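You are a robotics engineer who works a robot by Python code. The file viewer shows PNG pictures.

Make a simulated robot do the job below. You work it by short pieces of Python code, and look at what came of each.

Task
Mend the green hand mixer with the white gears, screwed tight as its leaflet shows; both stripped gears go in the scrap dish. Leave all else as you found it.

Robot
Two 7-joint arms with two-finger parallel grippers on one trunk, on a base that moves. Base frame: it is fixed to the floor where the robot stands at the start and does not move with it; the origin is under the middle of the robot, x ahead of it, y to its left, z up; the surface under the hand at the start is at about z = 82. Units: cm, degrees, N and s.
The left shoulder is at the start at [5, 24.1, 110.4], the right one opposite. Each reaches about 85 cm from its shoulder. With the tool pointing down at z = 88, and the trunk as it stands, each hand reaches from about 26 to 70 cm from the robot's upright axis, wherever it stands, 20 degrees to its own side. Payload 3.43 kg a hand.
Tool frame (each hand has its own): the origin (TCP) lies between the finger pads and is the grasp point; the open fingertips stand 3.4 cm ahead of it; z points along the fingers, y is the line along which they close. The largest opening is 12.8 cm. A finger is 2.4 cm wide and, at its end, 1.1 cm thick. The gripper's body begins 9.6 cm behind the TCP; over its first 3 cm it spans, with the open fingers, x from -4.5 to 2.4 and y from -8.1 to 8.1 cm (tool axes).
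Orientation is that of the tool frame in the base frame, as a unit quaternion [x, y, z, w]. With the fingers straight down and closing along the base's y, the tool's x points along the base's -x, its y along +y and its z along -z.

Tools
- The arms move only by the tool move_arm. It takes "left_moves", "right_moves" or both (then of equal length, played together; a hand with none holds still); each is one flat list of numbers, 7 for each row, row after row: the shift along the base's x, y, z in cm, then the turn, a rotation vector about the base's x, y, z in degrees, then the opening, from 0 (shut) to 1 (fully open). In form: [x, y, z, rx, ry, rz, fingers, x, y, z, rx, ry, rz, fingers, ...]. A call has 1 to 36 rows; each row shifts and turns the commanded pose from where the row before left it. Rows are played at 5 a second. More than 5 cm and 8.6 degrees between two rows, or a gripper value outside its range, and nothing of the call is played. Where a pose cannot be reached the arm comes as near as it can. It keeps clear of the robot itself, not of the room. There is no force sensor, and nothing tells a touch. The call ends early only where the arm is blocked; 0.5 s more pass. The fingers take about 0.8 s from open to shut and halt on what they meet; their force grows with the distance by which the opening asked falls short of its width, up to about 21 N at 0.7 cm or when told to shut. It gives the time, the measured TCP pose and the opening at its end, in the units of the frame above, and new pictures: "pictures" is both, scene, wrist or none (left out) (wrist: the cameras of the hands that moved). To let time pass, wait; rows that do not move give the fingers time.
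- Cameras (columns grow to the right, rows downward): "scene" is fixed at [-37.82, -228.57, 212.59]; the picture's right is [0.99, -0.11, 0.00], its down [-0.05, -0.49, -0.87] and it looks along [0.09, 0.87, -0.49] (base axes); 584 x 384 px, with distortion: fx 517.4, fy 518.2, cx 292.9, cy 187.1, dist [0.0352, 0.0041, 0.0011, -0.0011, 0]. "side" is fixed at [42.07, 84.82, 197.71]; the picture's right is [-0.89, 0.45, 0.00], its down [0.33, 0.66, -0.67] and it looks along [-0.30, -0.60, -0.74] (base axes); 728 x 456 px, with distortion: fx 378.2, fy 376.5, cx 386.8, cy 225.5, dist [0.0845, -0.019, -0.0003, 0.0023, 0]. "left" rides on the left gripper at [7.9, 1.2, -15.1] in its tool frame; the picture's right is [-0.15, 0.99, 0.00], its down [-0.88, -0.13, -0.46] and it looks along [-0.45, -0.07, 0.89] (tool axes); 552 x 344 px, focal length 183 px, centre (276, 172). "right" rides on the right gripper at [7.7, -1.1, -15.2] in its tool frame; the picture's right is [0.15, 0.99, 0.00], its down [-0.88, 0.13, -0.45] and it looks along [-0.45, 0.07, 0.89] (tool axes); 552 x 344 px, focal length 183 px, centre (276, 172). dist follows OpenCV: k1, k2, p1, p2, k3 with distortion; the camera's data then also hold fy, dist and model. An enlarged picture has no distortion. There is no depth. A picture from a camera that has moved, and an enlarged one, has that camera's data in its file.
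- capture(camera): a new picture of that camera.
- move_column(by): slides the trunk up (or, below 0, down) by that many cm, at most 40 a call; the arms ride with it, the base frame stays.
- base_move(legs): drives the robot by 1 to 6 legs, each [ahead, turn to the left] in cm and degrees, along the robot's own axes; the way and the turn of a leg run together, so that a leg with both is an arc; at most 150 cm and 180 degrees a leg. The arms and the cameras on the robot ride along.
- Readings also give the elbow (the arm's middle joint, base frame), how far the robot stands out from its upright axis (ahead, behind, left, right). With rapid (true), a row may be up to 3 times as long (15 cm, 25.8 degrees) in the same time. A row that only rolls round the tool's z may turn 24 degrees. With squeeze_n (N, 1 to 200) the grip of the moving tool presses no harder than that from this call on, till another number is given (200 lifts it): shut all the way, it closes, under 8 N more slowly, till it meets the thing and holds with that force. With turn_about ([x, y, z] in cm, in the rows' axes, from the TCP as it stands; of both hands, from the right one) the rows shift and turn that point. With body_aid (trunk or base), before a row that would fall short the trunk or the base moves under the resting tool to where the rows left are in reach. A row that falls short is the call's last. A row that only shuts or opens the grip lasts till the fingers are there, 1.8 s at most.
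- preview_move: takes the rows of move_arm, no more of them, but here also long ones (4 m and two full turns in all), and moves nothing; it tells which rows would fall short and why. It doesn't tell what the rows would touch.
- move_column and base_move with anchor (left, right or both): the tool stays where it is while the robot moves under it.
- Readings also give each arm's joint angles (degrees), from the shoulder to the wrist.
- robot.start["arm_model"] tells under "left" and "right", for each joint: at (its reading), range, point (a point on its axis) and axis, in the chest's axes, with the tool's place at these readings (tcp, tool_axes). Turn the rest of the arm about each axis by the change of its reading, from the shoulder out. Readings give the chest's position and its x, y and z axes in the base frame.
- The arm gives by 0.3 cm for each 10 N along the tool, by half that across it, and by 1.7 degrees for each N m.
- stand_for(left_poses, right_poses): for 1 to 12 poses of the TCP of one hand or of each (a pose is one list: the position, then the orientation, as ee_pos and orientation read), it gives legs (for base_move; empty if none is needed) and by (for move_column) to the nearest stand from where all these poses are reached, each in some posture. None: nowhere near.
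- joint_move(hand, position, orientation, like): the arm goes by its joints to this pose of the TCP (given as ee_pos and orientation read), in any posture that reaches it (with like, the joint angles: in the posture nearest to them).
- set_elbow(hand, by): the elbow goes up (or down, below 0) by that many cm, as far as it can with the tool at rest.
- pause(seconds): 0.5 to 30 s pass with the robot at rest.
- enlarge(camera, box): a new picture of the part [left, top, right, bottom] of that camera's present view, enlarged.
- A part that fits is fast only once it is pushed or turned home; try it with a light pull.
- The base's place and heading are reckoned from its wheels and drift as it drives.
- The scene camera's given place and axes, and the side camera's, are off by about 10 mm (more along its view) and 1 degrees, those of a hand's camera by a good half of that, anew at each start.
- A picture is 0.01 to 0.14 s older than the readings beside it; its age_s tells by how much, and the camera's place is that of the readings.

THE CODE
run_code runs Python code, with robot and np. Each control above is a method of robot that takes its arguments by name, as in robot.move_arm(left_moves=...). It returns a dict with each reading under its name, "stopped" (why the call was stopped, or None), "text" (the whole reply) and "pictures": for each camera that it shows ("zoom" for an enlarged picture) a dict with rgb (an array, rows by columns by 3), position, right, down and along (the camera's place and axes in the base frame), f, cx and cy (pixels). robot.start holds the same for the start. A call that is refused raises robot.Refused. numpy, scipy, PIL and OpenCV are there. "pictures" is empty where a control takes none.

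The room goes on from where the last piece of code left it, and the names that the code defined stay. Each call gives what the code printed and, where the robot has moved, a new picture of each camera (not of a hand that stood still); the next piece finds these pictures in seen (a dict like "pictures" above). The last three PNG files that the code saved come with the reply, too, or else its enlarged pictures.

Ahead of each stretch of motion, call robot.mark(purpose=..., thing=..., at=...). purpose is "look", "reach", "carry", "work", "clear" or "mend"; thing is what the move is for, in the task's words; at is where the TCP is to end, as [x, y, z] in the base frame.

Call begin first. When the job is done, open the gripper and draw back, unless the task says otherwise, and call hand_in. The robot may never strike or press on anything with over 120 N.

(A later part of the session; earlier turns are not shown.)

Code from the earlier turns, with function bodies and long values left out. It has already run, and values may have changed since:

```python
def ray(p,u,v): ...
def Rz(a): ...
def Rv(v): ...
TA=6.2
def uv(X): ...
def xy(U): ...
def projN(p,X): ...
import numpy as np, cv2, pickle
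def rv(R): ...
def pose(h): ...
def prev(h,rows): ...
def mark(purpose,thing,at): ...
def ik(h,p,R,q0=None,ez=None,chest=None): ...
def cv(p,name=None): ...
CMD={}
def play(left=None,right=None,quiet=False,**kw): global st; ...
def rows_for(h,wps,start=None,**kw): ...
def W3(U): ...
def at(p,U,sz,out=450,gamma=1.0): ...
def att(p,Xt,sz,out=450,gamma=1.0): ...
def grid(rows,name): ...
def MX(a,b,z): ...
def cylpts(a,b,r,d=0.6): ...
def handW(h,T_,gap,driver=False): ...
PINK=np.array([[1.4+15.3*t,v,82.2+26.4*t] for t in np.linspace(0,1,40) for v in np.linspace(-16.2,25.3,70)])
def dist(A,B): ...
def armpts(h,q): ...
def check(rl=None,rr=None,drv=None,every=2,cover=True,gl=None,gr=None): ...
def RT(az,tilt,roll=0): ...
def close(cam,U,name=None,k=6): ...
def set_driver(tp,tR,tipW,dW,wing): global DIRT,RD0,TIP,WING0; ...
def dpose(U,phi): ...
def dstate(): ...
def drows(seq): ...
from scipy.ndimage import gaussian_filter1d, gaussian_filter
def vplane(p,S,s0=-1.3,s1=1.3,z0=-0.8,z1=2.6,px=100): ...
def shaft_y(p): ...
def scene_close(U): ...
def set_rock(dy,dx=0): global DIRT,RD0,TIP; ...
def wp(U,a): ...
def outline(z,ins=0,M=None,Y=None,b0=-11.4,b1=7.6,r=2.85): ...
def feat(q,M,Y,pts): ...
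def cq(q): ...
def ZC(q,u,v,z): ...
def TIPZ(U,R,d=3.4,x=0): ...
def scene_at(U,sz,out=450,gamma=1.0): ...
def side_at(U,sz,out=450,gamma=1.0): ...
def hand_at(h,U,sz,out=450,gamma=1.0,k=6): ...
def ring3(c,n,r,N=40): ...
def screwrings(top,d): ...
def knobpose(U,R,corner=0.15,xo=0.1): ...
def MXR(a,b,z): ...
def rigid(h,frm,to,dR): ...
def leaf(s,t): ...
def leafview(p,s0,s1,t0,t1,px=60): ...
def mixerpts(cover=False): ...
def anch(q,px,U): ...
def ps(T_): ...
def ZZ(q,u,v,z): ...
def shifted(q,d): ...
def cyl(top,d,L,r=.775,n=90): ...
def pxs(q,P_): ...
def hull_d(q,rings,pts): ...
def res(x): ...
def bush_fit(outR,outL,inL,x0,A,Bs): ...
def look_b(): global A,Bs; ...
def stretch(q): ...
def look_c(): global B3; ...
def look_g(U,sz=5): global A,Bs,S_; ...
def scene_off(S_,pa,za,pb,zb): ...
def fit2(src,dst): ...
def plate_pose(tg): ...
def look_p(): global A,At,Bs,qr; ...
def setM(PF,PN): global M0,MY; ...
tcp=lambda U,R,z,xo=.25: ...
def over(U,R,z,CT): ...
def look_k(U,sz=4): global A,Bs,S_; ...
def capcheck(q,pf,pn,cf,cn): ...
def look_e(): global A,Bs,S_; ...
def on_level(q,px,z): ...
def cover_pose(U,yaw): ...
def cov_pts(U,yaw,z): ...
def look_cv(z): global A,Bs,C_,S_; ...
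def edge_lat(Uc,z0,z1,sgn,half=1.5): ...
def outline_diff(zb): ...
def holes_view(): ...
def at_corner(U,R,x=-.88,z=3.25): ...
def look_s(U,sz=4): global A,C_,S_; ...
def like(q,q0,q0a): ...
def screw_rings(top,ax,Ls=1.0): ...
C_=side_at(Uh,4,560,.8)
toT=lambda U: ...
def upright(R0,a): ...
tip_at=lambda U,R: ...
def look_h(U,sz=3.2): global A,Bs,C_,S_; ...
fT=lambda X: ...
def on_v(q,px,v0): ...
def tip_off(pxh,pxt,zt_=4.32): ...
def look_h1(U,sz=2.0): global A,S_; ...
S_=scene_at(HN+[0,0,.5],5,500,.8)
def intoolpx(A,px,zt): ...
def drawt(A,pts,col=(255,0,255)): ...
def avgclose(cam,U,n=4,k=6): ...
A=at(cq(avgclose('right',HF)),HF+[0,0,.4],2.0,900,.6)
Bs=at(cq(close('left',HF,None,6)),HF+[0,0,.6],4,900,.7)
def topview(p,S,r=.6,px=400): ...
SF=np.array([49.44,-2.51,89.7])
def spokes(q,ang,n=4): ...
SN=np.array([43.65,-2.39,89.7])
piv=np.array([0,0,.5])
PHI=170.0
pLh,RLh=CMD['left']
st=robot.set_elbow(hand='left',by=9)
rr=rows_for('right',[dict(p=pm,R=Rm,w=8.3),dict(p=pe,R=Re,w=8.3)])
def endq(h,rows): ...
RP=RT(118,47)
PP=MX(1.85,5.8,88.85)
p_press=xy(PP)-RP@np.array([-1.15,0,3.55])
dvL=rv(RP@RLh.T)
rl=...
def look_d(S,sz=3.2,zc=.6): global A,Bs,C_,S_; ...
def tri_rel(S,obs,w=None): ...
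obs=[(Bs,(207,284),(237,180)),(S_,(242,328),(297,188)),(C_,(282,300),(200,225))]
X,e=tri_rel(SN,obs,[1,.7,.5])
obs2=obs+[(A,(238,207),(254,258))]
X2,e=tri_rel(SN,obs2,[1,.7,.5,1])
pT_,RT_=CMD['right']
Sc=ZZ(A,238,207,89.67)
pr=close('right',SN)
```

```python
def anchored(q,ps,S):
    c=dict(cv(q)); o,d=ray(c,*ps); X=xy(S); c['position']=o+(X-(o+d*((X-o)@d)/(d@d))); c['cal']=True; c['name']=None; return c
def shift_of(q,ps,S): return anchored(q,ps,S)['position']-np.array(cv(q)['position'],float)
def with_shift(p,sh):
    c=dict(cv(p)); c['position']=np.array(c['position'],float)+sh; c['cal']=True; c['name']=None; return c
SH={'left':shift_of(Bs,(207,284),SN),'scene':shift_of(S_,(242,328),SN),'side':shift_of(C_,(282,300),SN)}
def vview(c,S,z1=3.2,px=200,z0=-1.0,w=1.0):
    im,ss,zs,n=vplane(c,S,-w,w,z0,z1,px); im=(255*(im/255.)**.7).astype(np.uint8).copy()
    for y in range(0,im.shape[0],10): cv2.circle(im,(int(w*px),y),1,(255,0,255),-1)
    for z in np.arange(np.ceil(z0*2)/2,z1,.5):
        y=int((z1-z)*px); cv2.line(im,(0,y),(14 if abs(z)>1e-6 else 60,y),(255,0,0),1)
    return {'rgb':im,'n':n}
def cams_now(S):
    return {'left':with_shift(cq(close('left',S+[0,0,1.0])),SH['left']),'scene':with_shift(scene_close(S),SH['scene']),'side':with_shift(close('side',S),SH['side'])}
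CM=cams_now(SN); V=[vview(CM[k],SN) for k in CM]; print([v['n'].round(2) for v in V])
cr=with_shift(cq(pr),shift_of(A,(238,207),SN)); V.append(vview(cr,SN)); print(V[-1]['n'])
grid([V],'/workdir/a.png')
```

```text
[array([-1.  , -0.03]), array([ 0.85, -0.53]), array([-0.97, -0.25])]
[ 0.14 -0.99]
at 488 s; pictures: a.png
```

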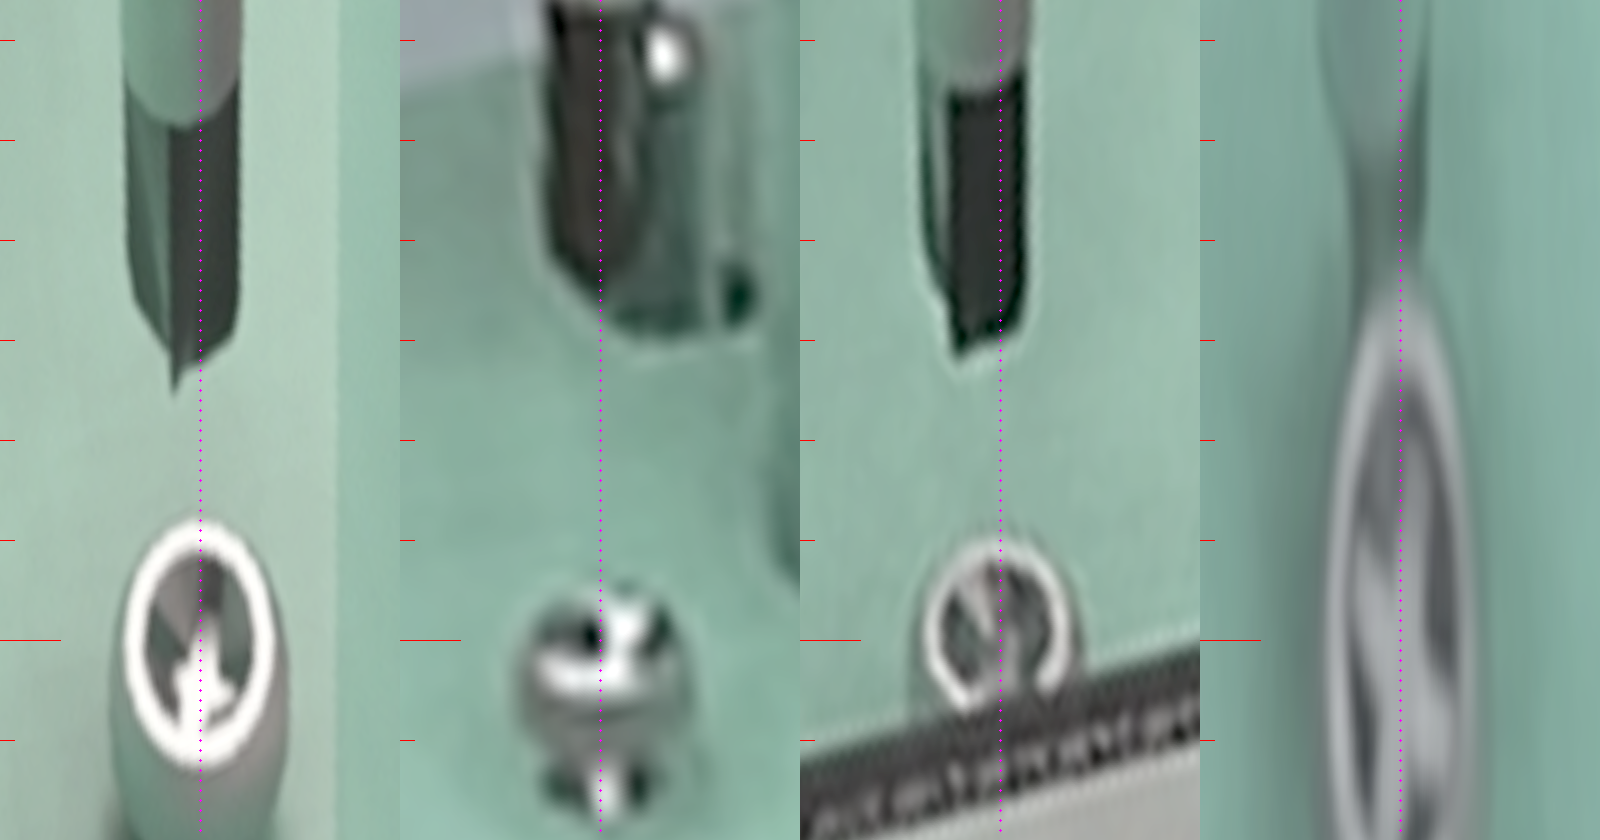

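```python
src='''
def shaft_s(c,S,za,zb,w0=.52,w1=.68):
    im,ss,zs,n=vplane(c,S,-1.0,1.0,za,zb,200); g=im.astype(float)
    d=np.linalg.norm(gaussian_filter1d(g,4,axis=1,order=1),axis=2); d=np.median(d,0); best=(0,0,0)
    for w in range(int(w0*200),int(w1*200)):
        sc=np.sqrt(d[:-w]*d[w:]); i=sc.argmax()
        if sc[i]>best[0]: best=(sc[i],(ss[i]+ss[i+w])/2,w/200)
    return n,best[1],best[2]
def ring_at(c,S,half=None,r0=.275,r1=.375,rad=.45):
    """centre of the head's flat ring on the level of S (edges of both circles)"""
    px=200; g=np.arange(-rad-.5,rad+.5,1/px); A_,B_=np.meshgrid(g,g,indexing='ij'); a,b=projN(cv(c),W3(np.stack([S[0]+A_,S[1]+B_,np.full_like(A_,S[2])],-1)))
    im=cv2.remap(c['rgb'],(a-.5).astype(np.float32),(b-.5).astype(np.float32),cv2.INTER_CUBIC).astype(np.float32)[...,0]
    gx=gaussian_filter(im,3,order=(1,0)); gy=gaussian_filter(im,3,order=(0,1))
    t=np.arange(-.5,.5001,1/px); X,Y=np.meshgrid(t,t,indexing='ij'); r=np.hypot(X,Y)+1e-6
    k=np.exp(-((r-r0)/.02)**2)-.6*np.exp(-((r-r1)/.02)**2)
    if half is not None: k=k*((X*half[0]+Y*half[1])/r>-.35)
    m=np.hypot(gx,gy); sc=np.sqrt(m/(m.mean()+1e-6))/(m+1e-6)
    R=cv2.matchTemplate((gx*sc).astype(np.float32),(k*X/r).astype(np.float32),cv2.TM_CCORR)+cv2.matchTemplate((gy*sc).astype(np.float32),(k*Y/r).astype(np.float32),cv2.TM_CCORR)
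    _,mx,_,(x,y)=cv2.minMaxLoc(R); return np.array([g[y]+.5,g[x]+.5]),mx/np.abs(k).sum()
def toward(c,S):
    d=uv(cv(c)['position'])[:2]-S[:2]; return d/np.linalg.norm(d)
def offs(S,zt,cams=('left','right','side'),png=True,self_ring=True):
    """tip minus screw, level; zt: the tip's height over the screw"""
    A_=[];b_=[];V=[];info={}
    for k in cams:
        c=close(k,S+[0,0,1.0 if k!='right' else 0]); c=cq(c) if k in CMD else with_shift(c,SH[k])
        ro,m=ring_at(c,S,toward(c,S)); c=with_shift(c,-(Rz(TA)@np.r_[ro,0]))
        za,zb=(zt+1.9,zt+4.2) if k=='right' else (zt+.7,zt+2.2)
        n,s,w=shaft_s(c,S,za,zb); A_.append(n); b_.append(s); info[k]=(ro.round(2).tolist(),round(m,2),round(s,3),w)
        v=vview(c,S,z1=zt+(4.2 if k=='right' else 2.2),px=150,z0=-1.0 if k!='right' else -2.2); im=v['rgb']
        for e in (-w/2,w/2):
            for y in range(0,200,8): cv2.circle(im,(int((1+s+e)*150),y),1,(255,255,0),-1)
        V.append({'rgb':cv2.resize(im,(300,560))}); CAMS[k]=c
    A_=np.array(A_); b_=np.array(b_); w=np.array([.5 if k=='side' else 1 for k in cams]); x=np.linalg.lstsq(A_*w[:,None],b_*w,rcond=None)[0]
    print('tip-screw',x.round(3),'res',(A_@x-b_).round(2),info)
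    if png: grid([V+[stretch(topview(CAMS[k],S,.7,400)) for k in cams[:2]]],'/workdir/a.png')
    return x,info
CAMS={}
'''
open('/workdir/lib13.py','w').write(src); exec(src)
x,info=offs(SN,1.66)
```

```text
tip-screw [0.08 0.16] res [ 0.  0. -0.] {'left': ([0.25, -0.08], np.float64(2.62), np.float64(-0.09), 0.61), 'right': ([-0.15, -0.09], np.float64(1.97), np.float64(-0.145), 0.58), 'side': ([0.04, -0.05], np.float64(1.74), np.float64(-0.117), 0.595)}
at 488 s; pictures: none, as the robot has not moved
```

```python
exec(src.replace('topview(CAMS[k],S,.7,400)','topview(CAMS[k],S,.7,360)'))
SNc=SN+np.r_[info['right'][0],-.03]
pT_,RT_=CMD['right']; tipW=xy(SNc+np.r_[x,1.66]); t0=RT_.T@(tipW-pT_); print(t0)
dT=(t0-piv)/np.linalg.norm(t0-piv); set_driver(pT_,RT_,tipW,RT_@dT,PHI)
U0=dstate(); print(U0, 'lean',np.degrees(np.arccos(-(RT_@dT)[2])))
tgt=np.r_[U0[:2]-.7*x,SNc[2]+.42]
play(right=drows([(U0+(tgt-U0)*f,PHI) for f in (.4,.8,1,1)]))
x,info=offs(SN,.42)
```

```text
[-0.16 -0.45 18.82]
[43.58 -2.32 91.33] lean 0.2966429545757371
right cmd [ 43.53  -2.45 108.92] read-cmd [ 0.34  0.22 -0.03] [ 0.08 -0.06  0.25] gap 2.92 q [99, 30, -88, 73, -83, 98, -119] elb [ 26. -26. 128.]
t 489.1 chest [-14.19   3.8  123.26] 
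tip-screw [-0.02  0.09] res [ 0.    0.   -0.01] {'left': ([0.25, -0.11], np.float64(2.23), np.float64(0.015), 0.61), 'right': ([-0.11, -0.1], np.float64(2.22), np.float64(-0.095), 0.57), 'side': ([0.04, -0.05], np.float64(1.84), np.float64(0.003), 0.595)}
at 489 s; pictures: scene, right, side, a.png
```

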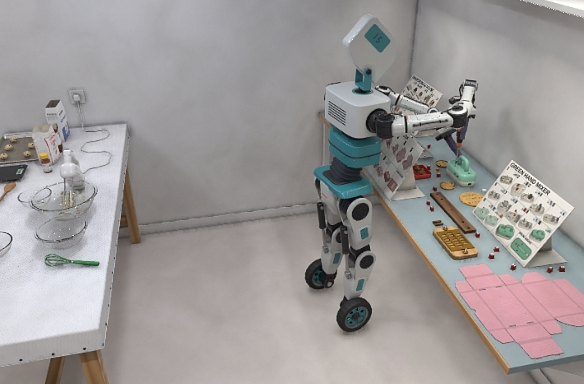

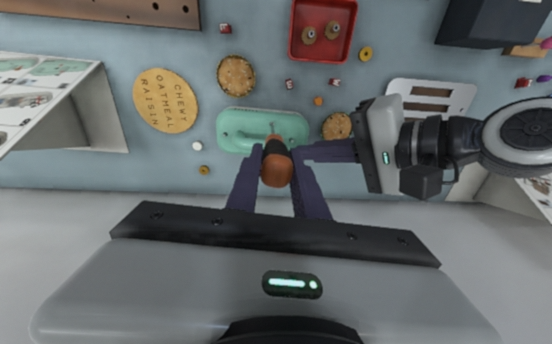

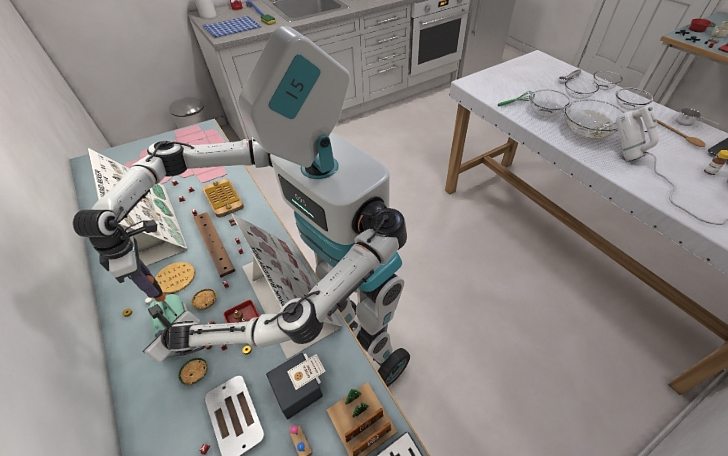

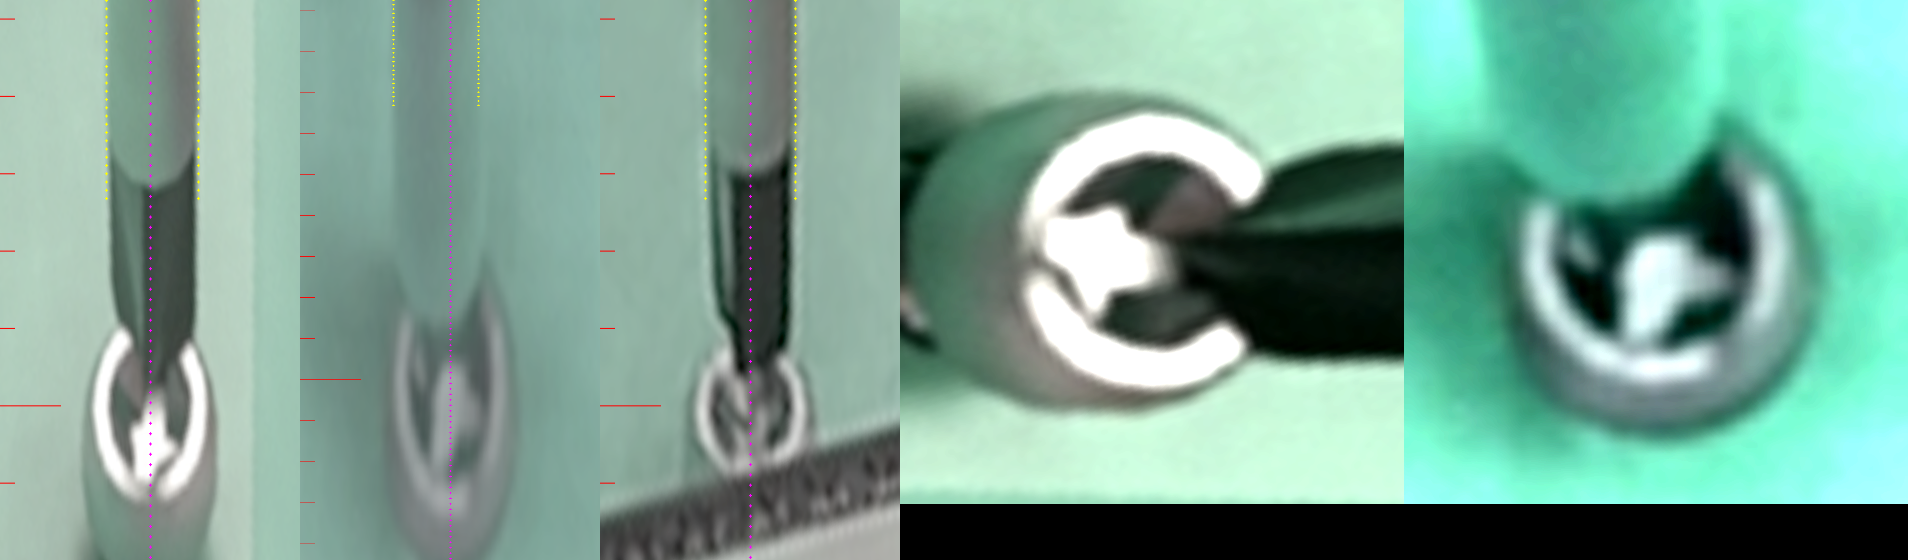

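```python
U0=dstate(); tgt=np.r_[U0[:2]-np.array([-.015,.075]),SNc[2]]
mark('work','near screw',dpose(tgt,PHI)[0])
play(right=drows([(tgt+[0,0,z],PHI) for z in (.3,.1,-.08,-.22,-.22)]))
x,info=offs(SN,-.22)
```

```text
right cmd [ 43.54  -2.52 108.28] read-cmd [ 0.11  0.11 -0.09] [ 0.08 -0.06  0.25] gap 2.92 q [99, 30, -88, 74, -83, 97, -119] elb [ 26. -26. 127.]
t 490.3 chest [-14.19   3.8  123.26] 
tip-screw [-0.01  0.03] res [ 0.    0.   -0.01] {'left': ([0.25, -0.05], np.float64(1.84), np.float64(0.005), 0.6), 'right': ([-0.08, -0.09], np.float64(2.54), np.float64(-0.032), 0.555), 'side': ([0.03, -0.02], np.float64(1.41), np.float64(0.008), 0.595)}
at 490 s; pictures: scene, right, side, a.png
```

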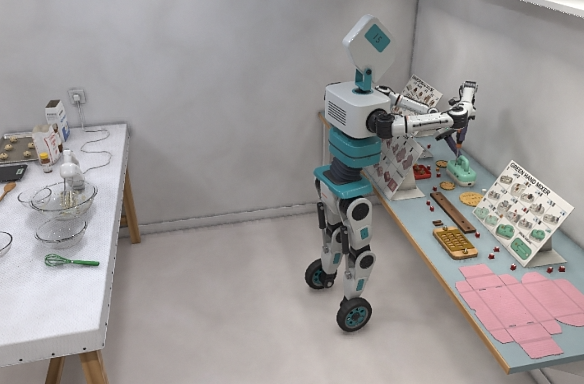

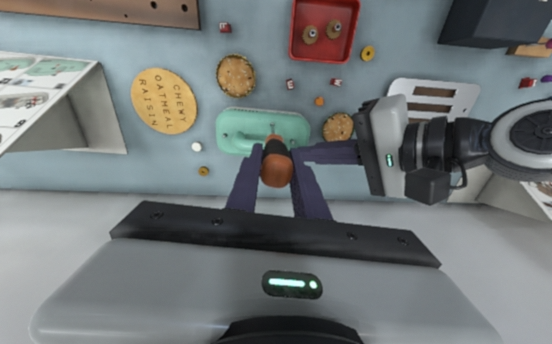

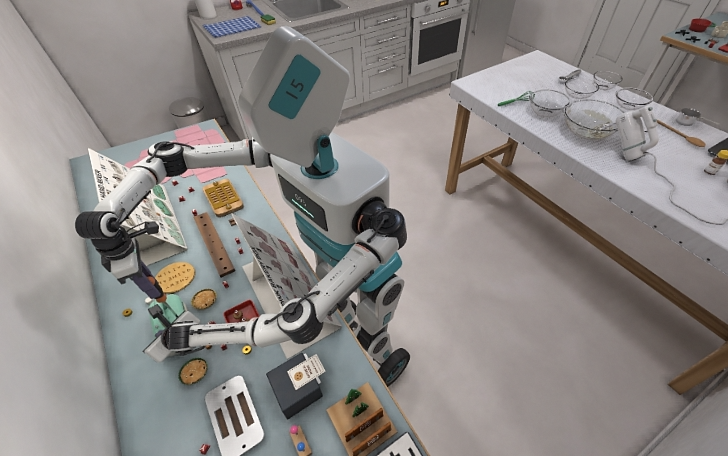

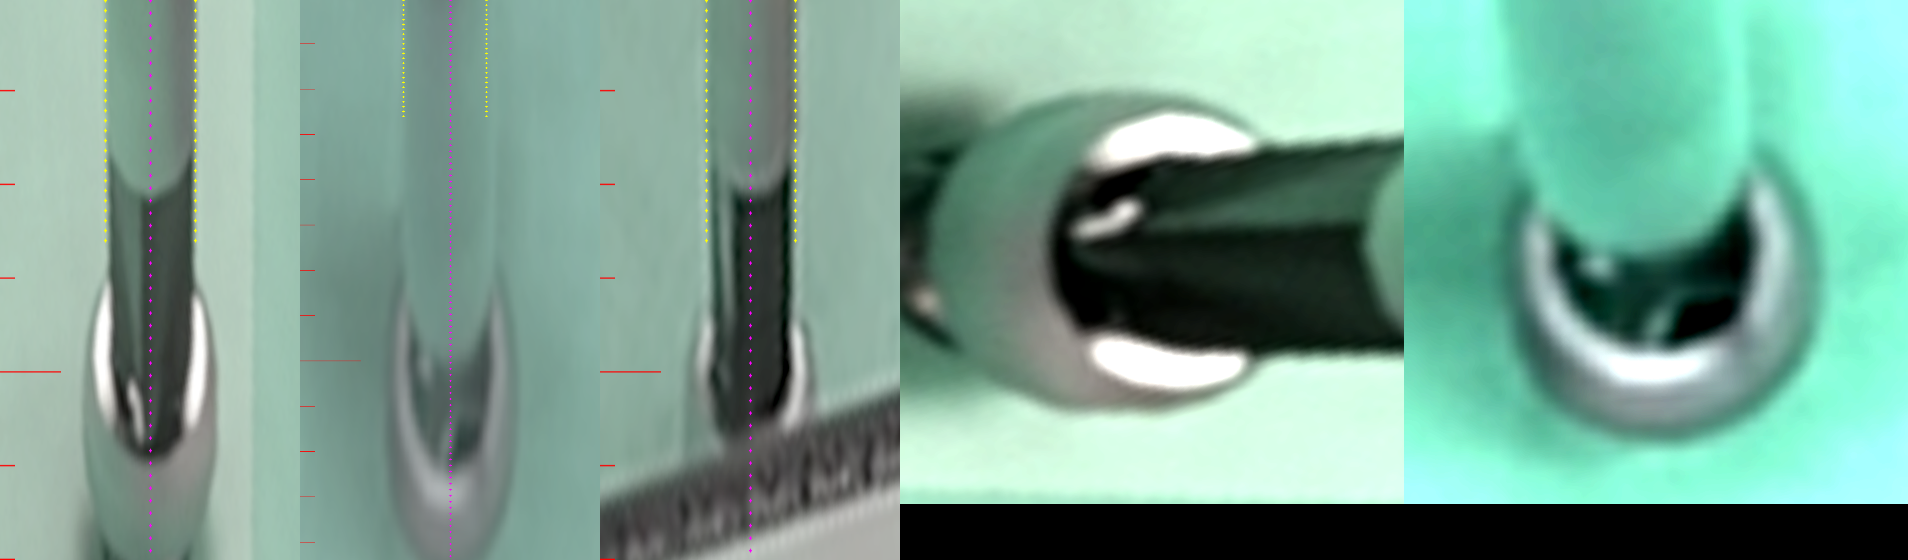

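```python
src2='''
def lcam(S,other):
    """left picture, shifted so that the other screw's ring is where it was"""
    c=cq(close('left',(S+other)/2+[0,0,.5])); ro,m=ring_at(c,other); return with_shift(c,-(Rz(TA)@np.r_[ro,0])),ro
def head_im(c,S,big=False):
    m=.5 if big else 0
    return vplane(c,S,-.6-m*.6,.6+m*.6,-1.25-m*1.4,-.35+m*.6,200)[0].astype(np.float32)
def rim_profile(c,S):
    im,ss,zs,n=vplane(c,S,-.2,.2,-1.9,.1,200); return im.astype(float).mean(1),zs
def strip(c,S,txt='',z1=1.4):
    v=vview(c,S,z1=z1,px=150,z0=-1.9,w=.8); im=v['rgb']; cv2.putText(im,txt,(20,20),0,.6,(255,255,0),2); return {'rgb':im}
def sstrip(S,txt=''):
    v=vview(with_shift(scene_close(S),SH['scene']),S,z1=1.4,px=150,z0=-1.9,w=.8); im=v['rgb']; cv2.putText(im,txt,(20,20),0,.6,(255,255,0),2); return {'rgb':im}
def turn_seq(Sx,z0,da,dz,step=8.4):
    n=int(np.ceil(abs(da)/step))+1; t=np.r_[.5,np.ones(n-2),.5]; f=np.cumsum(t)/t.sum()
    return [(np.r_[Sx[:2],z0+dz*x],PHI+da*x) for x in f]
'''
open('/workdir/lib14.py','w').write(src2); exec(src2)
c,ro=lcam(SN,SF); print(ro); HIST=[strip(c,SN,'0')]; HS=[sstrip(SN,'0')]
SX=dstate()[:2].copy(); ZN=SNc[2]
seq=[(np.r_[SX,ZN-z],PHI) for z in (.38,.5)]+turn_seq(SX,ZN-.5,-270,-.06); PHI-=270; ZN-=.06
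rows=drows(seq); print(len(rows),np.abs(np.linalg.norm(rows[:,3:6],axis=1)).max()); prev('right',rows)
play(right=rows)
c,ro=lcam(SN,SF); print(ro); HIST.append(strip(c,SN,'1')); HS.append(sstrip(SN,'1'))
pr=close('right',SN); print('shaft_y',shaft_y(pr))
grid([HIST+HS+[at(cq(pr),SN,3,495,.8)]],'/workdir/a.png')
```

```text
[ 0.28 -0.13]
36 8.18181818181836
every row is in reach
right cmd [ 43.55  -2.5  107.94] read-cmd [ 0.17 -0.    0.24] [ 0.39 -0.39 -0.11] gap 2.91 q [105, 29, -99, 72, -76, 93, 150] elb [ 25. -26. 130.]
t 497.9 chest [-14.19   3.69 123.07] 
[ 0.3  -0.11]
shaft_y (np.float64(0.13000000000000106), 0.73)
at 498 s; pictures: scene, right, side, a.png
```

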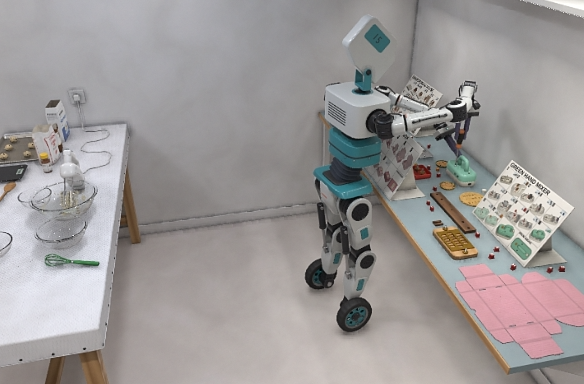

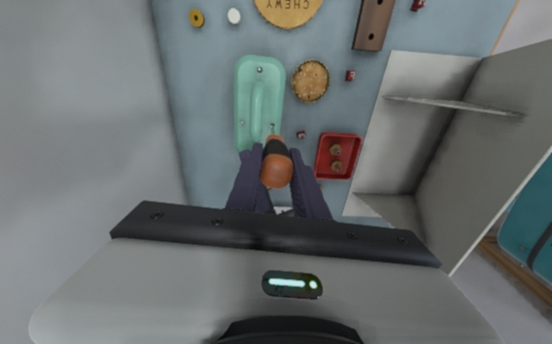

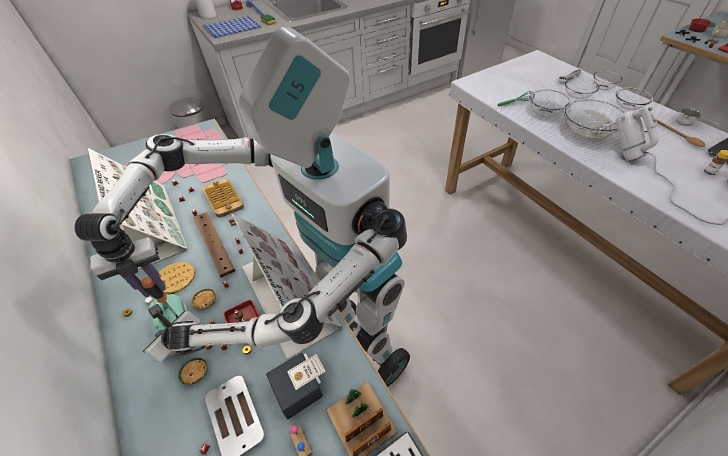

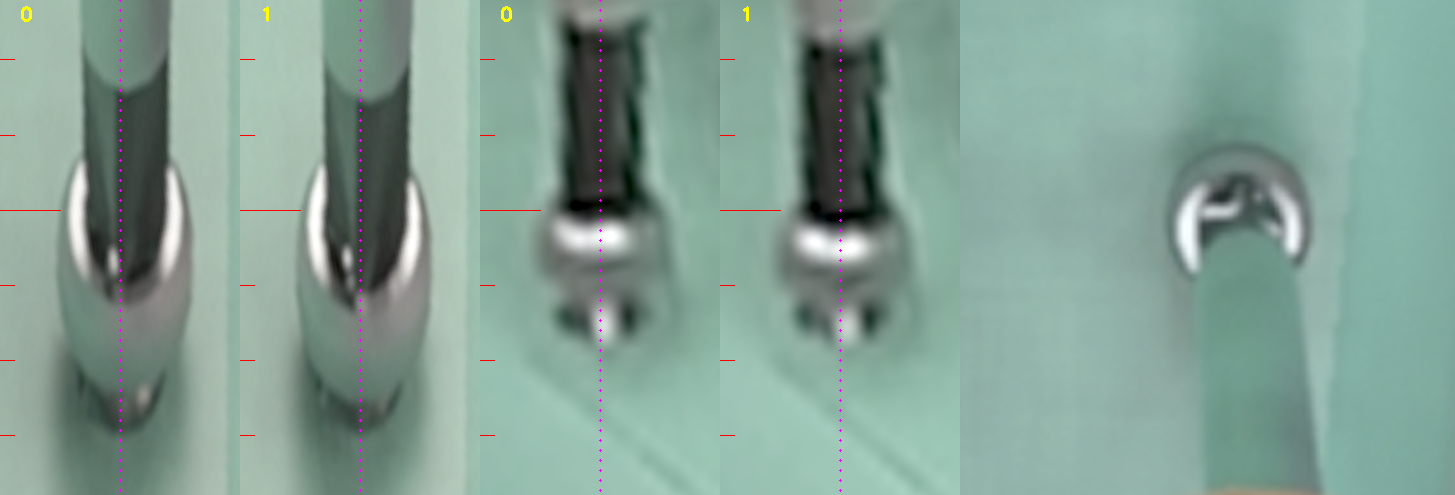

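```python
src3='''
def rolls(da,wmax=22.5):
    n=int(np.ceil(abs(da)/wmax))+1; t=np.r_[.45,np.ones(n-2),.55]; t=t/t.sum()*da
    return np.array([[0,0,0,0,0,x,0] for x in t])
def zrows(zs):
    z=dstate()[2]; out=[]
    for x in zs: out.append([0,0,x-z,0,0,0,0]); z=x
    return np.array(out,float)
def back_stroke(ZS,da=273):
    global PHI
    PHI+=da; return np.vstack([zrows([ZS-.15,ZS+.45]),rolls(da)])
def enter(Sx,ZS,press=.53):
    return drows([(np.r_[Sx[:2],ZS+z],PHI) for z in (.3,.02,-.26,-press)])
def remeasure(S,ZS,cams=('left','right','side'),png=True):
    """at hover: where the tip is in the hand, and how far off the screw"""
    global SX
    zt=dstate()[2]-ZS; x,info=offs(np.r_[S[:2],ZS+.03],zt,cams,png)
    Sc=S[:2]+np.array(info['right'][0]); tipW=xy(np.r_[Sc+x,dstate()[2]]); pT_,RT_=CMD['right']; t=RT_.T@(tipW-pT_)
    return x,Sc,t
def use_tip(t):
    pT_,RT_=CMD['right']; d=(t-piv)/np.linalg.norm(t-piv); set_driver(pT_,RT_,pT_+RT_@t,RT_@d,PHI)
'''
open('/workdir/lib15.py','w').write(src3); exec(src3)
play(right=back_stroke(ZN))
x,Sc,t=remeasure(SN,ZN); print(Sc,t,TIP,dstate())
```

```text
right cmd [ 43.55  -2.5  108.89] read-cmd [-0.01  0.14  0.09] [ 0.32 -0.22  0.23] gap 2.91 q [100, 30, -88, 73, -82, 98, -122] elb [ 25. -27. 128.]
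t 501.5 chest [-14.26   3.75 123.02] 
tip-screw [-0.03  0.17] res [ 0.    0.   -0.01] {'left': ([0.22, -0.07], np.float64(2.51), np.float64(0.025), 0.61), 'right': ([-0.03, -0.15], np.float64(2.17), np.float64(-0.177), 0.545), 'side': ([0.04, -0.06], np.float64(1.28), np.float64(0.003), 0.595)}
[43.62 -2.54] [-0.19 -0.32 18.83] [-0.16 -0.45 18.82] [43.55 -2.49 90.06]
at 501 s; pictures: scene, right, side, a.png
```

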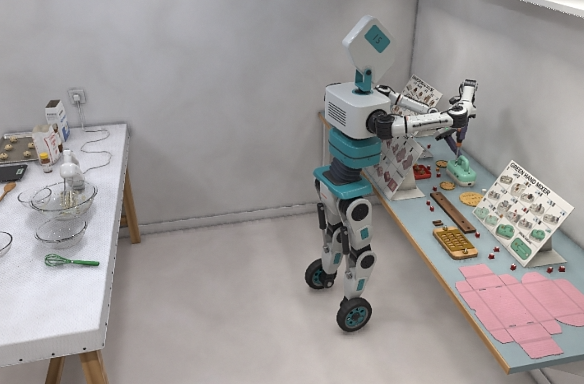

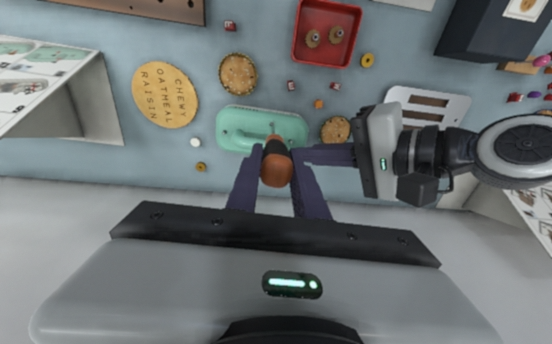

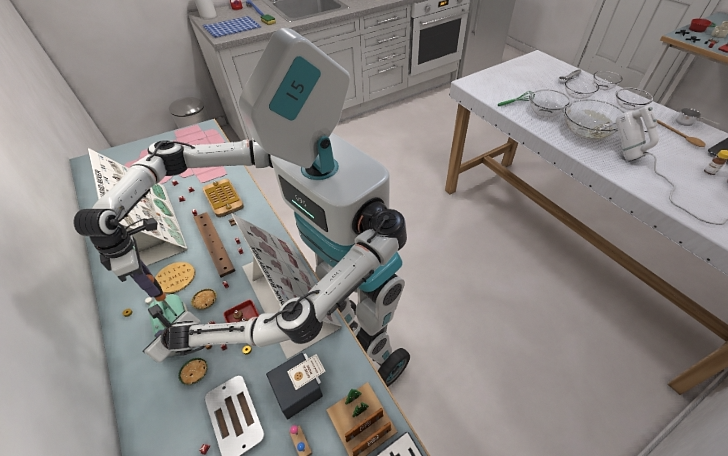

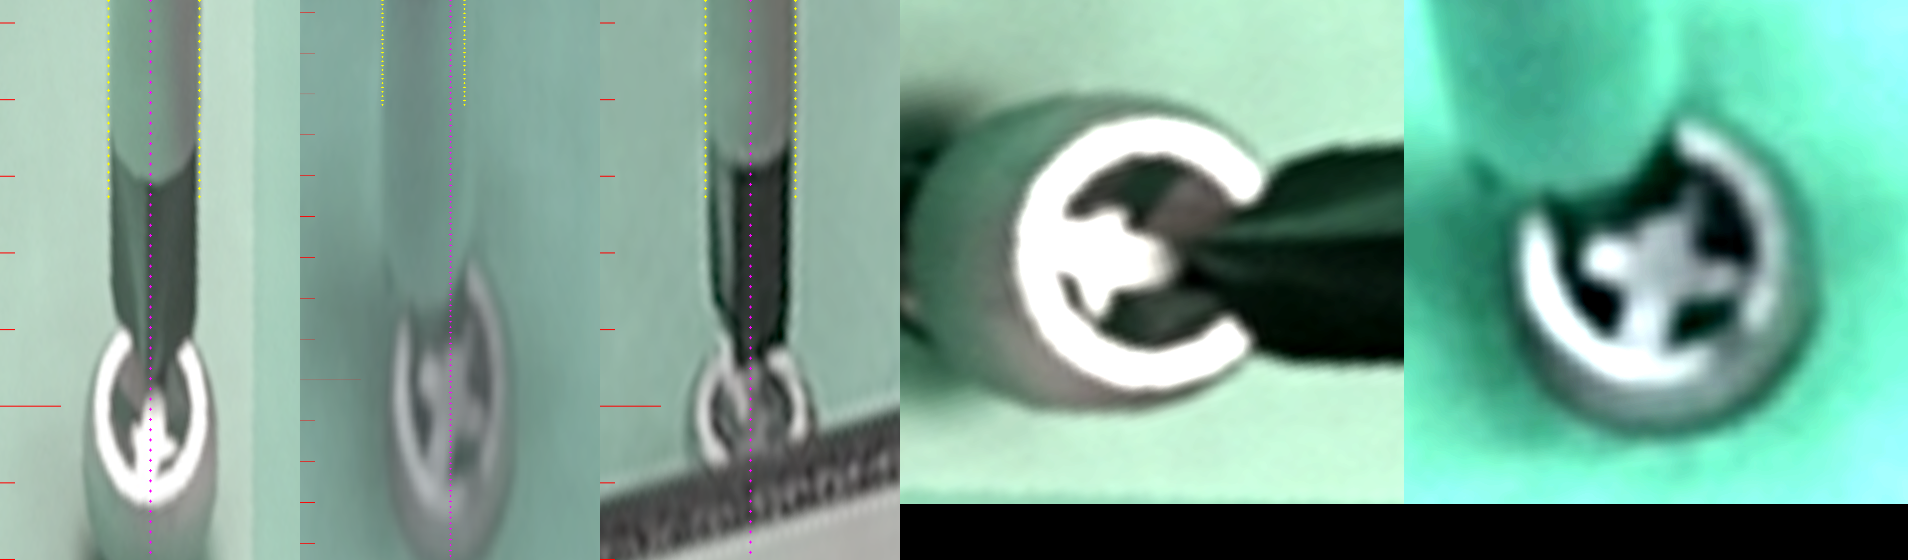

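```python
def do_stroke(Sc,ZS,da=273,press=.55):
    global PHI
    rows=np.vstack([enter(Sc,ZS,press),rolls(-da)]); play(right=rows,quiet=True); PHI-=da
    p,R=pose('right'); c,C=CMD['right']; print('end of stroke: read-cmd',(Rz(-TA)@(p-c)).round(2),(Rz(-TA)@rv(R@C.T)).round(2),'gap',st['right_finger_gap'],'q7',round(st['right_joint angles'][6]))
use_tip(t); do_stroke(Sc,ZN); ZN-=.06
c,ro=lcam(SN,SF); print(ro); HIST.append(strip(c,SN,'2')); HS.append(sstrip(SN,'2'))
pr=close('right',SN); print('shaft_y',shaft_y(pr))
grid([HIST+HS+[at(cq(pr),SN,3,495,.8)]],'/workdir/a.png')
```

```text
end of stroke: read-cmd [-0.01  0.14  0.25] [0.38 0.17 0.05] gap 2.91 q7 150
[ 0.37 -0.16]
shaft_y (np.float64(0.04500000000000093), 0.73)
at 506 s; pictures: scene, right, side, a.png
```

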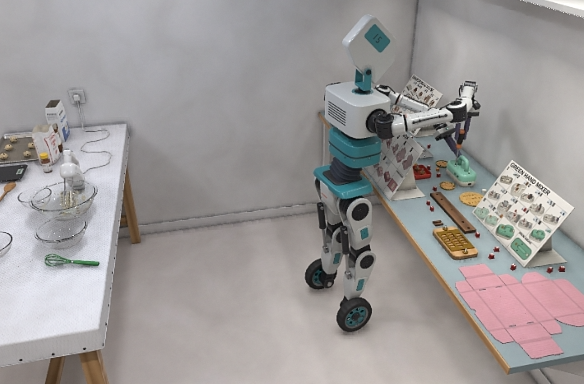

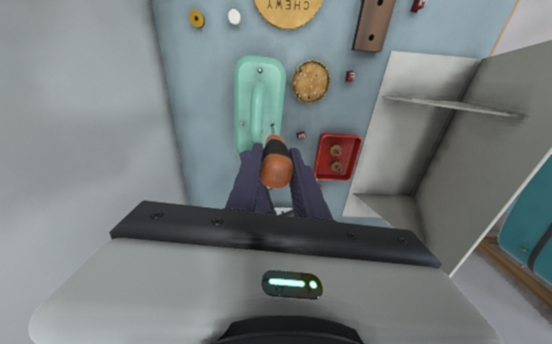

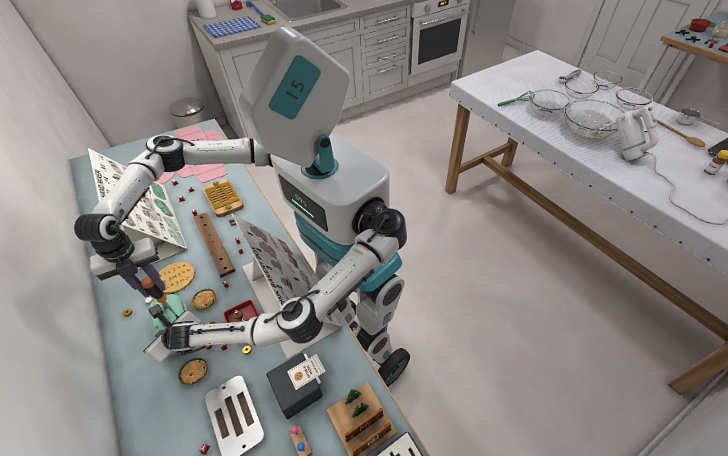

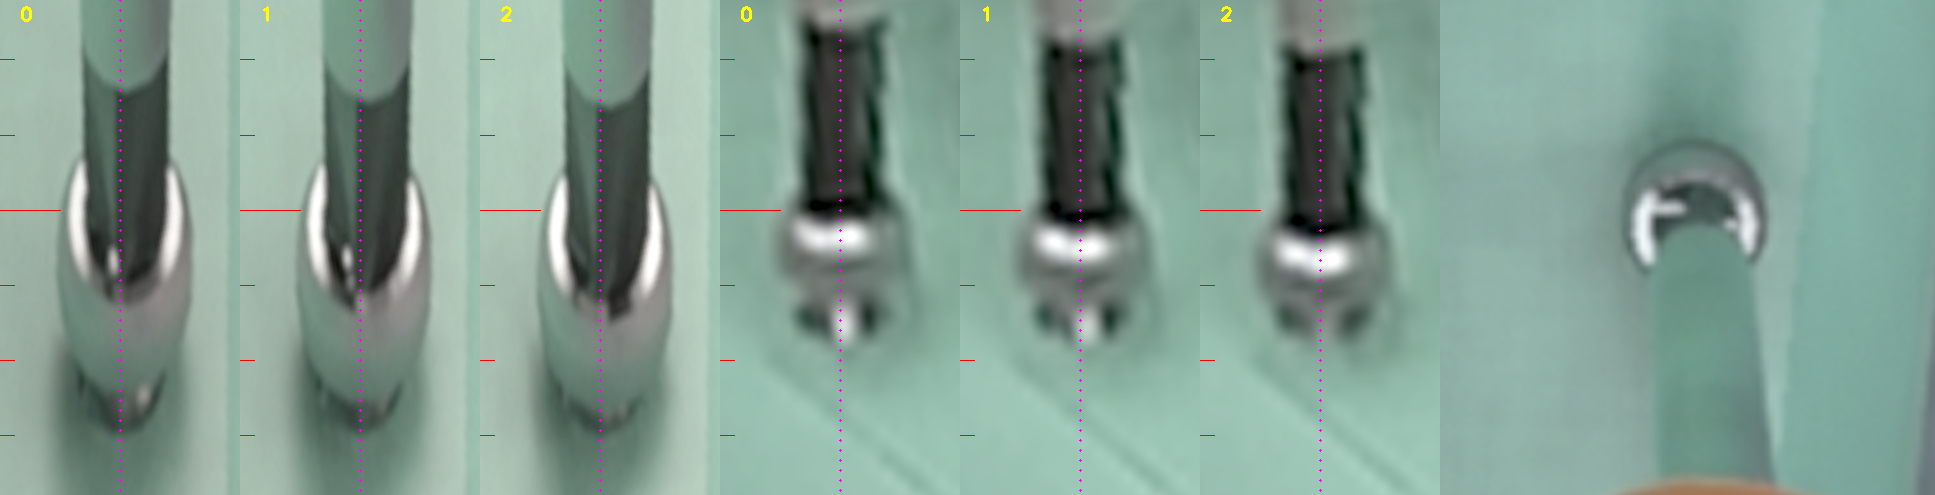

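```python
def cycle(S,other,ZS,tag,cams=('left','right','side')):
    play(right=back_stroke(ZS),quiet=True)
    x,Sc,t=remeasure(S,ZS,cams); print('tip in hand',t.round(2),'screw',Sc.round(2))
    if np.abs(x).max()>.3 or np.abs(Sc-S[:2]).max()>.35 or np.abs(t-TIP).max()>.25: raise RuntimeError('check')
    use_tip(t); do_stroke(Sc,ZS)
    c,ro=lcam(S,other); HIST.append(strip(c,S,tag)); HS.append(sstrip(S,tag)); return ZS-.06
for k in (3,4,5): ZN=cycle(SN,SF,ZN,str(k))
grid([HIST,HS],'/workdir/a.png')
```

```text
tip-screw [ 0.21 -0.1 ] res [-0. -0.  0.] {'left': ([0.31, -0.17], np.float64(2.2), np.float64(-0.205), 0.57), 'right': ([-0.15, 0.0], np.float64(2.11), np.float64(0.138), 0.555), 'side': ([0.04, -0.05], np.float64(1.48), np.float64(-0.177), 0.555)}
tip in hand [-0.28 -0.27 18.83] screw [43.5  -2.39]
end of stroke: read-cmd [0.01 0.11 0.18] [ 0.03 -0.35 -0.1 ] gap 2.91 q7 151
tip-screw [-0.07  0.15] res [ 0.    0.   -0.01] {'left': ([0.31, -0.16], np.float64(2.58), np.float64(0.063), 0.605), 'right': ([-0.07, -0.11], np.float64(1.77), np.float64(-0.162), 0.575), 'side': ([0.04, -0.06], np.float64(1.39), np.float64(0.038), 0.595)}
tip in hand [-0.29 -0.22 18.83] screw [43.58 -2.5 ]
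end of stroke: read-cmd [0.09 0.14 0.09] [ 0.33  0.   -0.1 ] gap 2.91 q7 151
tip-screw [-0.05 -0.04] res [ 0.    0.   -0.01] {'left': ([0.31, -0.16], np.float64(1.97), np.float64(0.05), 0.58), 'right': ([-0.01, -0.05], np.float64(1.87), np.float64(0.028), 0.575), 'side': ([0.04, -0.06], np.float64(1.17), np.float64(0.068), 0.575)}
tip in hand [-0.29 -0.2  18.83] screw [43.64 -2.44]
end of stroke: read-cmd [0.15 0.05 0.2 ] [-0.03  0.19  0.06] gap 2.9 q7 150
at 528 s; pictures: scene, side, a.png
```

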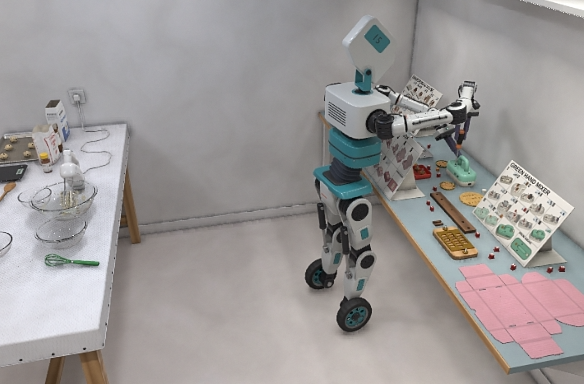

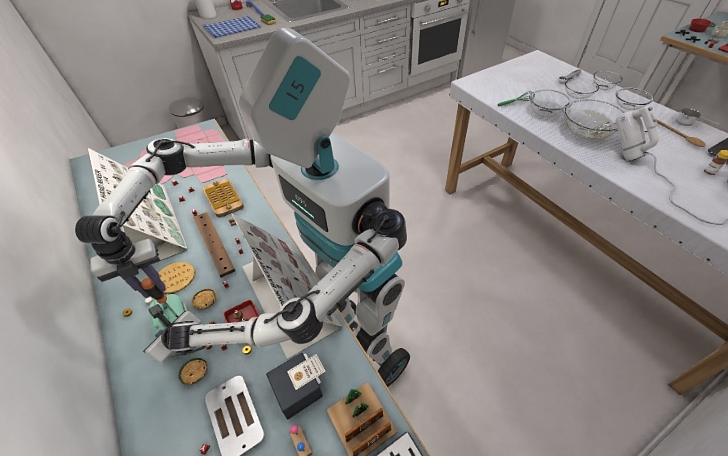

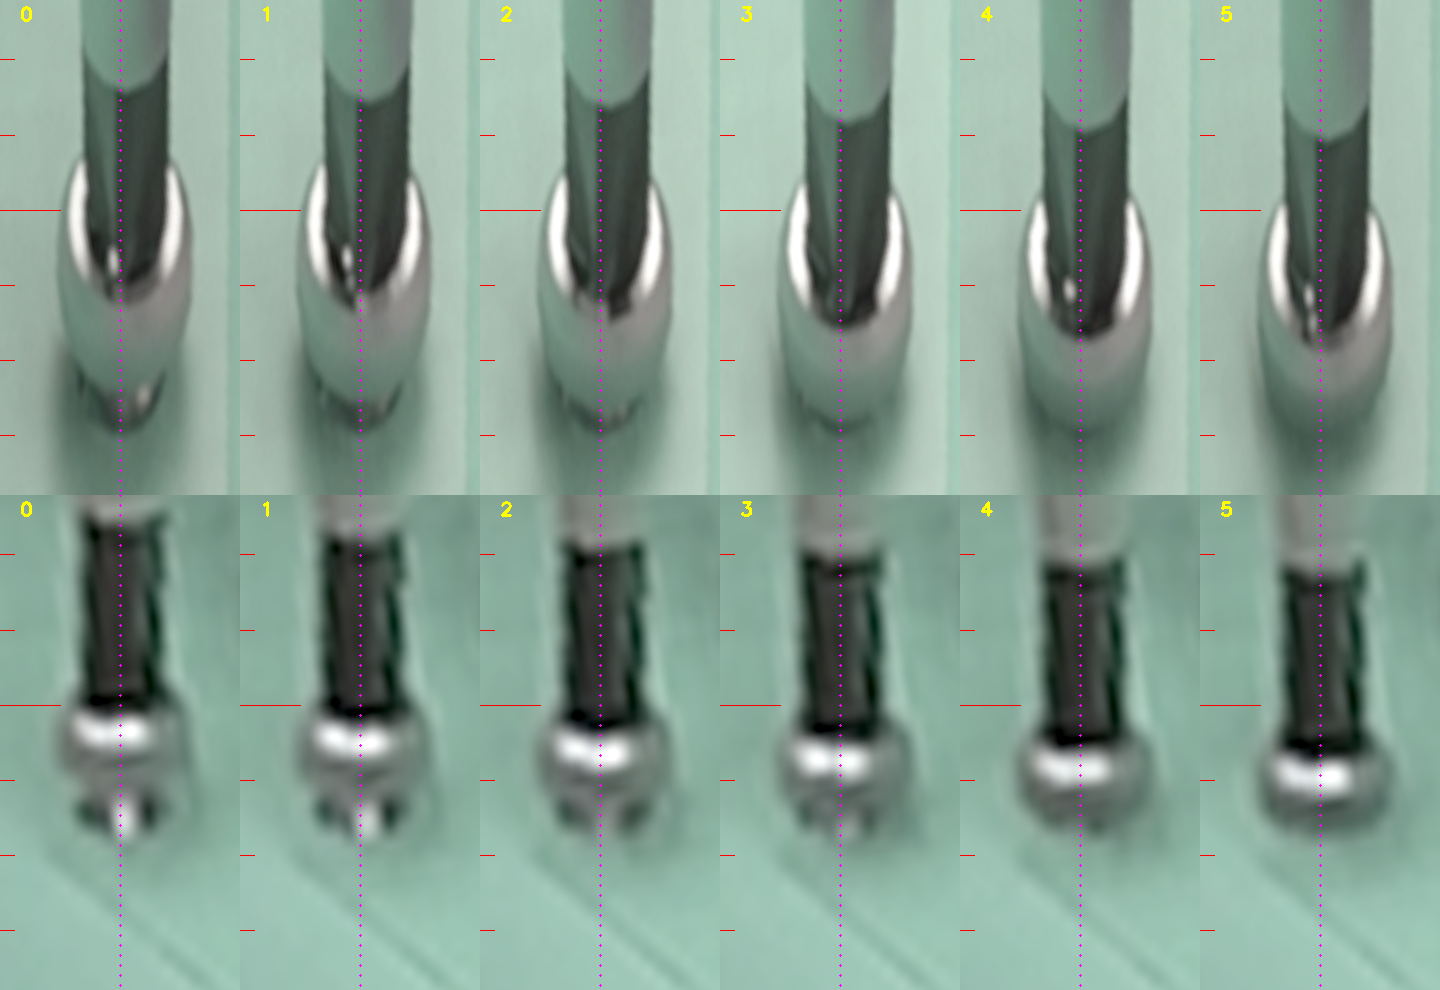

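```python
def transit(Sfrom,Zfrom,Sto,Zto,phi_to,ztop=96.3):
    """out of one screw, over the handle, to Zto above the other; the wrist winds back on the way"""
    global PHI
    a=np.r_[Sfrom[:2],0]; b=np.r_[Sto[:2],0]; da=phi_to-PHI; ph=PHI; seq=[(a+[0,0,Zfrom-.1],ph),(a+[0,0,Zfrom+.7],ph)]
    for z in (Zfrom+2.4,Zfrom+4.6,ztop-.3): ph+=8.3; seq.append((a+[0,0,z],ph))
    for f,z in ((.18,ztop+.2),(.5,ztop+.4)): ph+=8.3; seq.append((a+(b-a)*f+[0,0,z],ph))
    tail=[(a+(b-a)*.82+[0,0,ztop+.2]),b+[0,0,ztop-.4],b+[0,0,ztop-2.0],b+[0,0,(ztop-2+Zto)/2-.2],b+[0,0,Zto+.35],b+[0,0,Zto]]
    dph=[8.3,8.3,8.3,8.3,6,3]; mid=phi_to-sum(dph)-ph
    r1=drows(seq); save=CMD['right']; p,R=dpose(*seq[-1]); rr=rolls(mid,23.5); CMD['right']=(p,Rz(mid)@R); ph+=mid; seq2=[]
    for U,d in zip(tail,dph): ph+=d; seq2.append((U,ph))
    r2=drows(seq2); CMD['right']=save; return np.vstack([r1,rr,r2])
SNC=dstate()[:2].copy(); SFc=np.array([49.38,-2.57,89.67])
rr=transit(SNC,ZN,SFc,SFc[2]+1.2,201); print(len(rr),np.round(np.linalg.norm(rr[:,3:6],axis=1),1))
q=check(None,rr,drv='right',every=2,gr=3,gl=0); prev('right',rr)
```

```text
24 [ 0.   0.   8.3  8.3  8.3  8.3  8.3  9.8 21.7 21.7 21.7 21.7 21.7 21.7 21.7 21.7 21.7 12.   8.3  8.3  8.3  8.3  6.   3. ]
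0 L [48.  5. 94.] R [ 44.  -2. 108.] L-R 5.9 leaflets 6.5 14.4 mixer 2.0 0.6 q7 136 151
2 L [48.  5. 94.] R [ 44.  -2. 111.] L-R 5.9 leaflets 6.5 14.9 mixer 2.0 1.7 q7 136 142
4 L [48.  5. 94.] R [ 44.  -2. 115.] L-R 6.4 leaflets 6.5 15.6 mixer 2.0 2.6 q7 136 124
6 L [48.  5. 94.] R [ 47.  -3. 116.] L-R 5.9 leaflets 6.5 15.3 mixer 2.0 2.2 q7 136 101
8 L [48.  5. 94.] R [ 47.  -3. 116.] L-R 5.8 leaflets 6.5 15.2 mixer 2.0 2.2 q7 136 70
10 L [48.  5. 94.] R [ 47.  -3. 116.] L-R 5.6 leaflets 6.5 15.1 mixer 2.0 2.2 q7 136 27
12 L [48.  5. 94.] R [ 47.  -3. 116.] L-R 5.4 leaflets 6.5 14.9 mixer 2.0 2.2 q7 136 -17
14 L [48.  5. 94.] R [ 47.  -3. 116.] L-R 5.3 leaflets 6.5 14.8 mixer 2.0 2.2 q7 136 -60
16 L [48.  5. 94.] R [ 47.  -3. 116.] L-R 5.3 leaflets 6.5 14.6 mixer 2.0 2.2 q7 136 -105
18 L [48.  5. 94.] R [ 48.  -3. 115.] L-R 5.2 leaflets 6.5 14.4 mixer 2.0 2.3 q7 136 -130
20 L [48.  5. 94.] R [ 49.  -3. 113.] L-R 4.0 leaflets 6.5 13.8 mixer 2.0 1.4 q7 136 -149
22 L [48.  5. 94.] R [ 49.  -3. 110.] L-R 3.6 leaflets 6.5 13.0 mixer 2.0 1.3 q7 136 -161
23 L [48.  5. 94.] R [ 49.  -3. 110.] L-R 3.6 leaflets 6.5 12.9 mixer 2.0 1.3 q7 136 -164
every row is in reach
at 528 s; pictures: scene, side
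```

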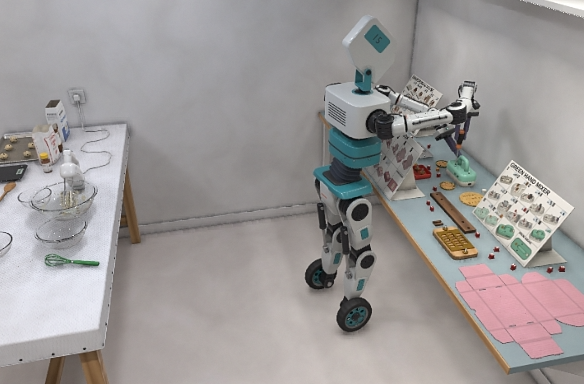

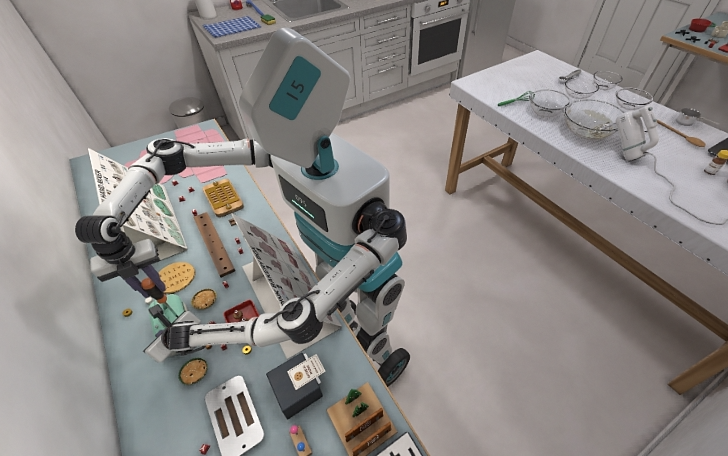

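```python
mark('reach','far screw',dpose(SFc,201)[0])
play(right=rr); PHI=201.0
look_d(SF,3.6,.7)
x,Sc,t=remeasure(SF,SFc[2],('left','right'),png=False); print(Sc,t,TIP)
grid([[spokes(stretch(topview(CAMS['right'],SF-[0,0,.3])),21),spokes(stretch(topview(CAMS['left'],SF-[0,0,.1])),21),vview(CAMS['left'],SF,px=150),vview(CAMS['right'],SF,z1=5,px=100)]],'/workdir/b.png')
```

```text
right cmd [ 49.39  -2.57 109.7 ] read-cmd [ 0.09  0.07 -0.06] [ 0.01 -0.14 -0.08] gap 2.9 q [98, 19, -86, 48, -88, 101, -164] elb [ 26. -20. 128.]
t 533.5 chest [-14.18   3.77 123.09] 
tip-screw [-0.04 -0.01] res [-0.  0.] {'left': ([0.35, -0.19], np.float64(2.4), np.float64(0.043), 0.605), 'right': ([-0.03, -0.04], np.float64(2.32), np.float64(-0.022), 0.625)}
[49.41 -2.55] [-0.29 -0.18 18.83] [-0.29 -0.2  18.83]
at 534 s; pictures: scene, right, side, a.png, b.png
```

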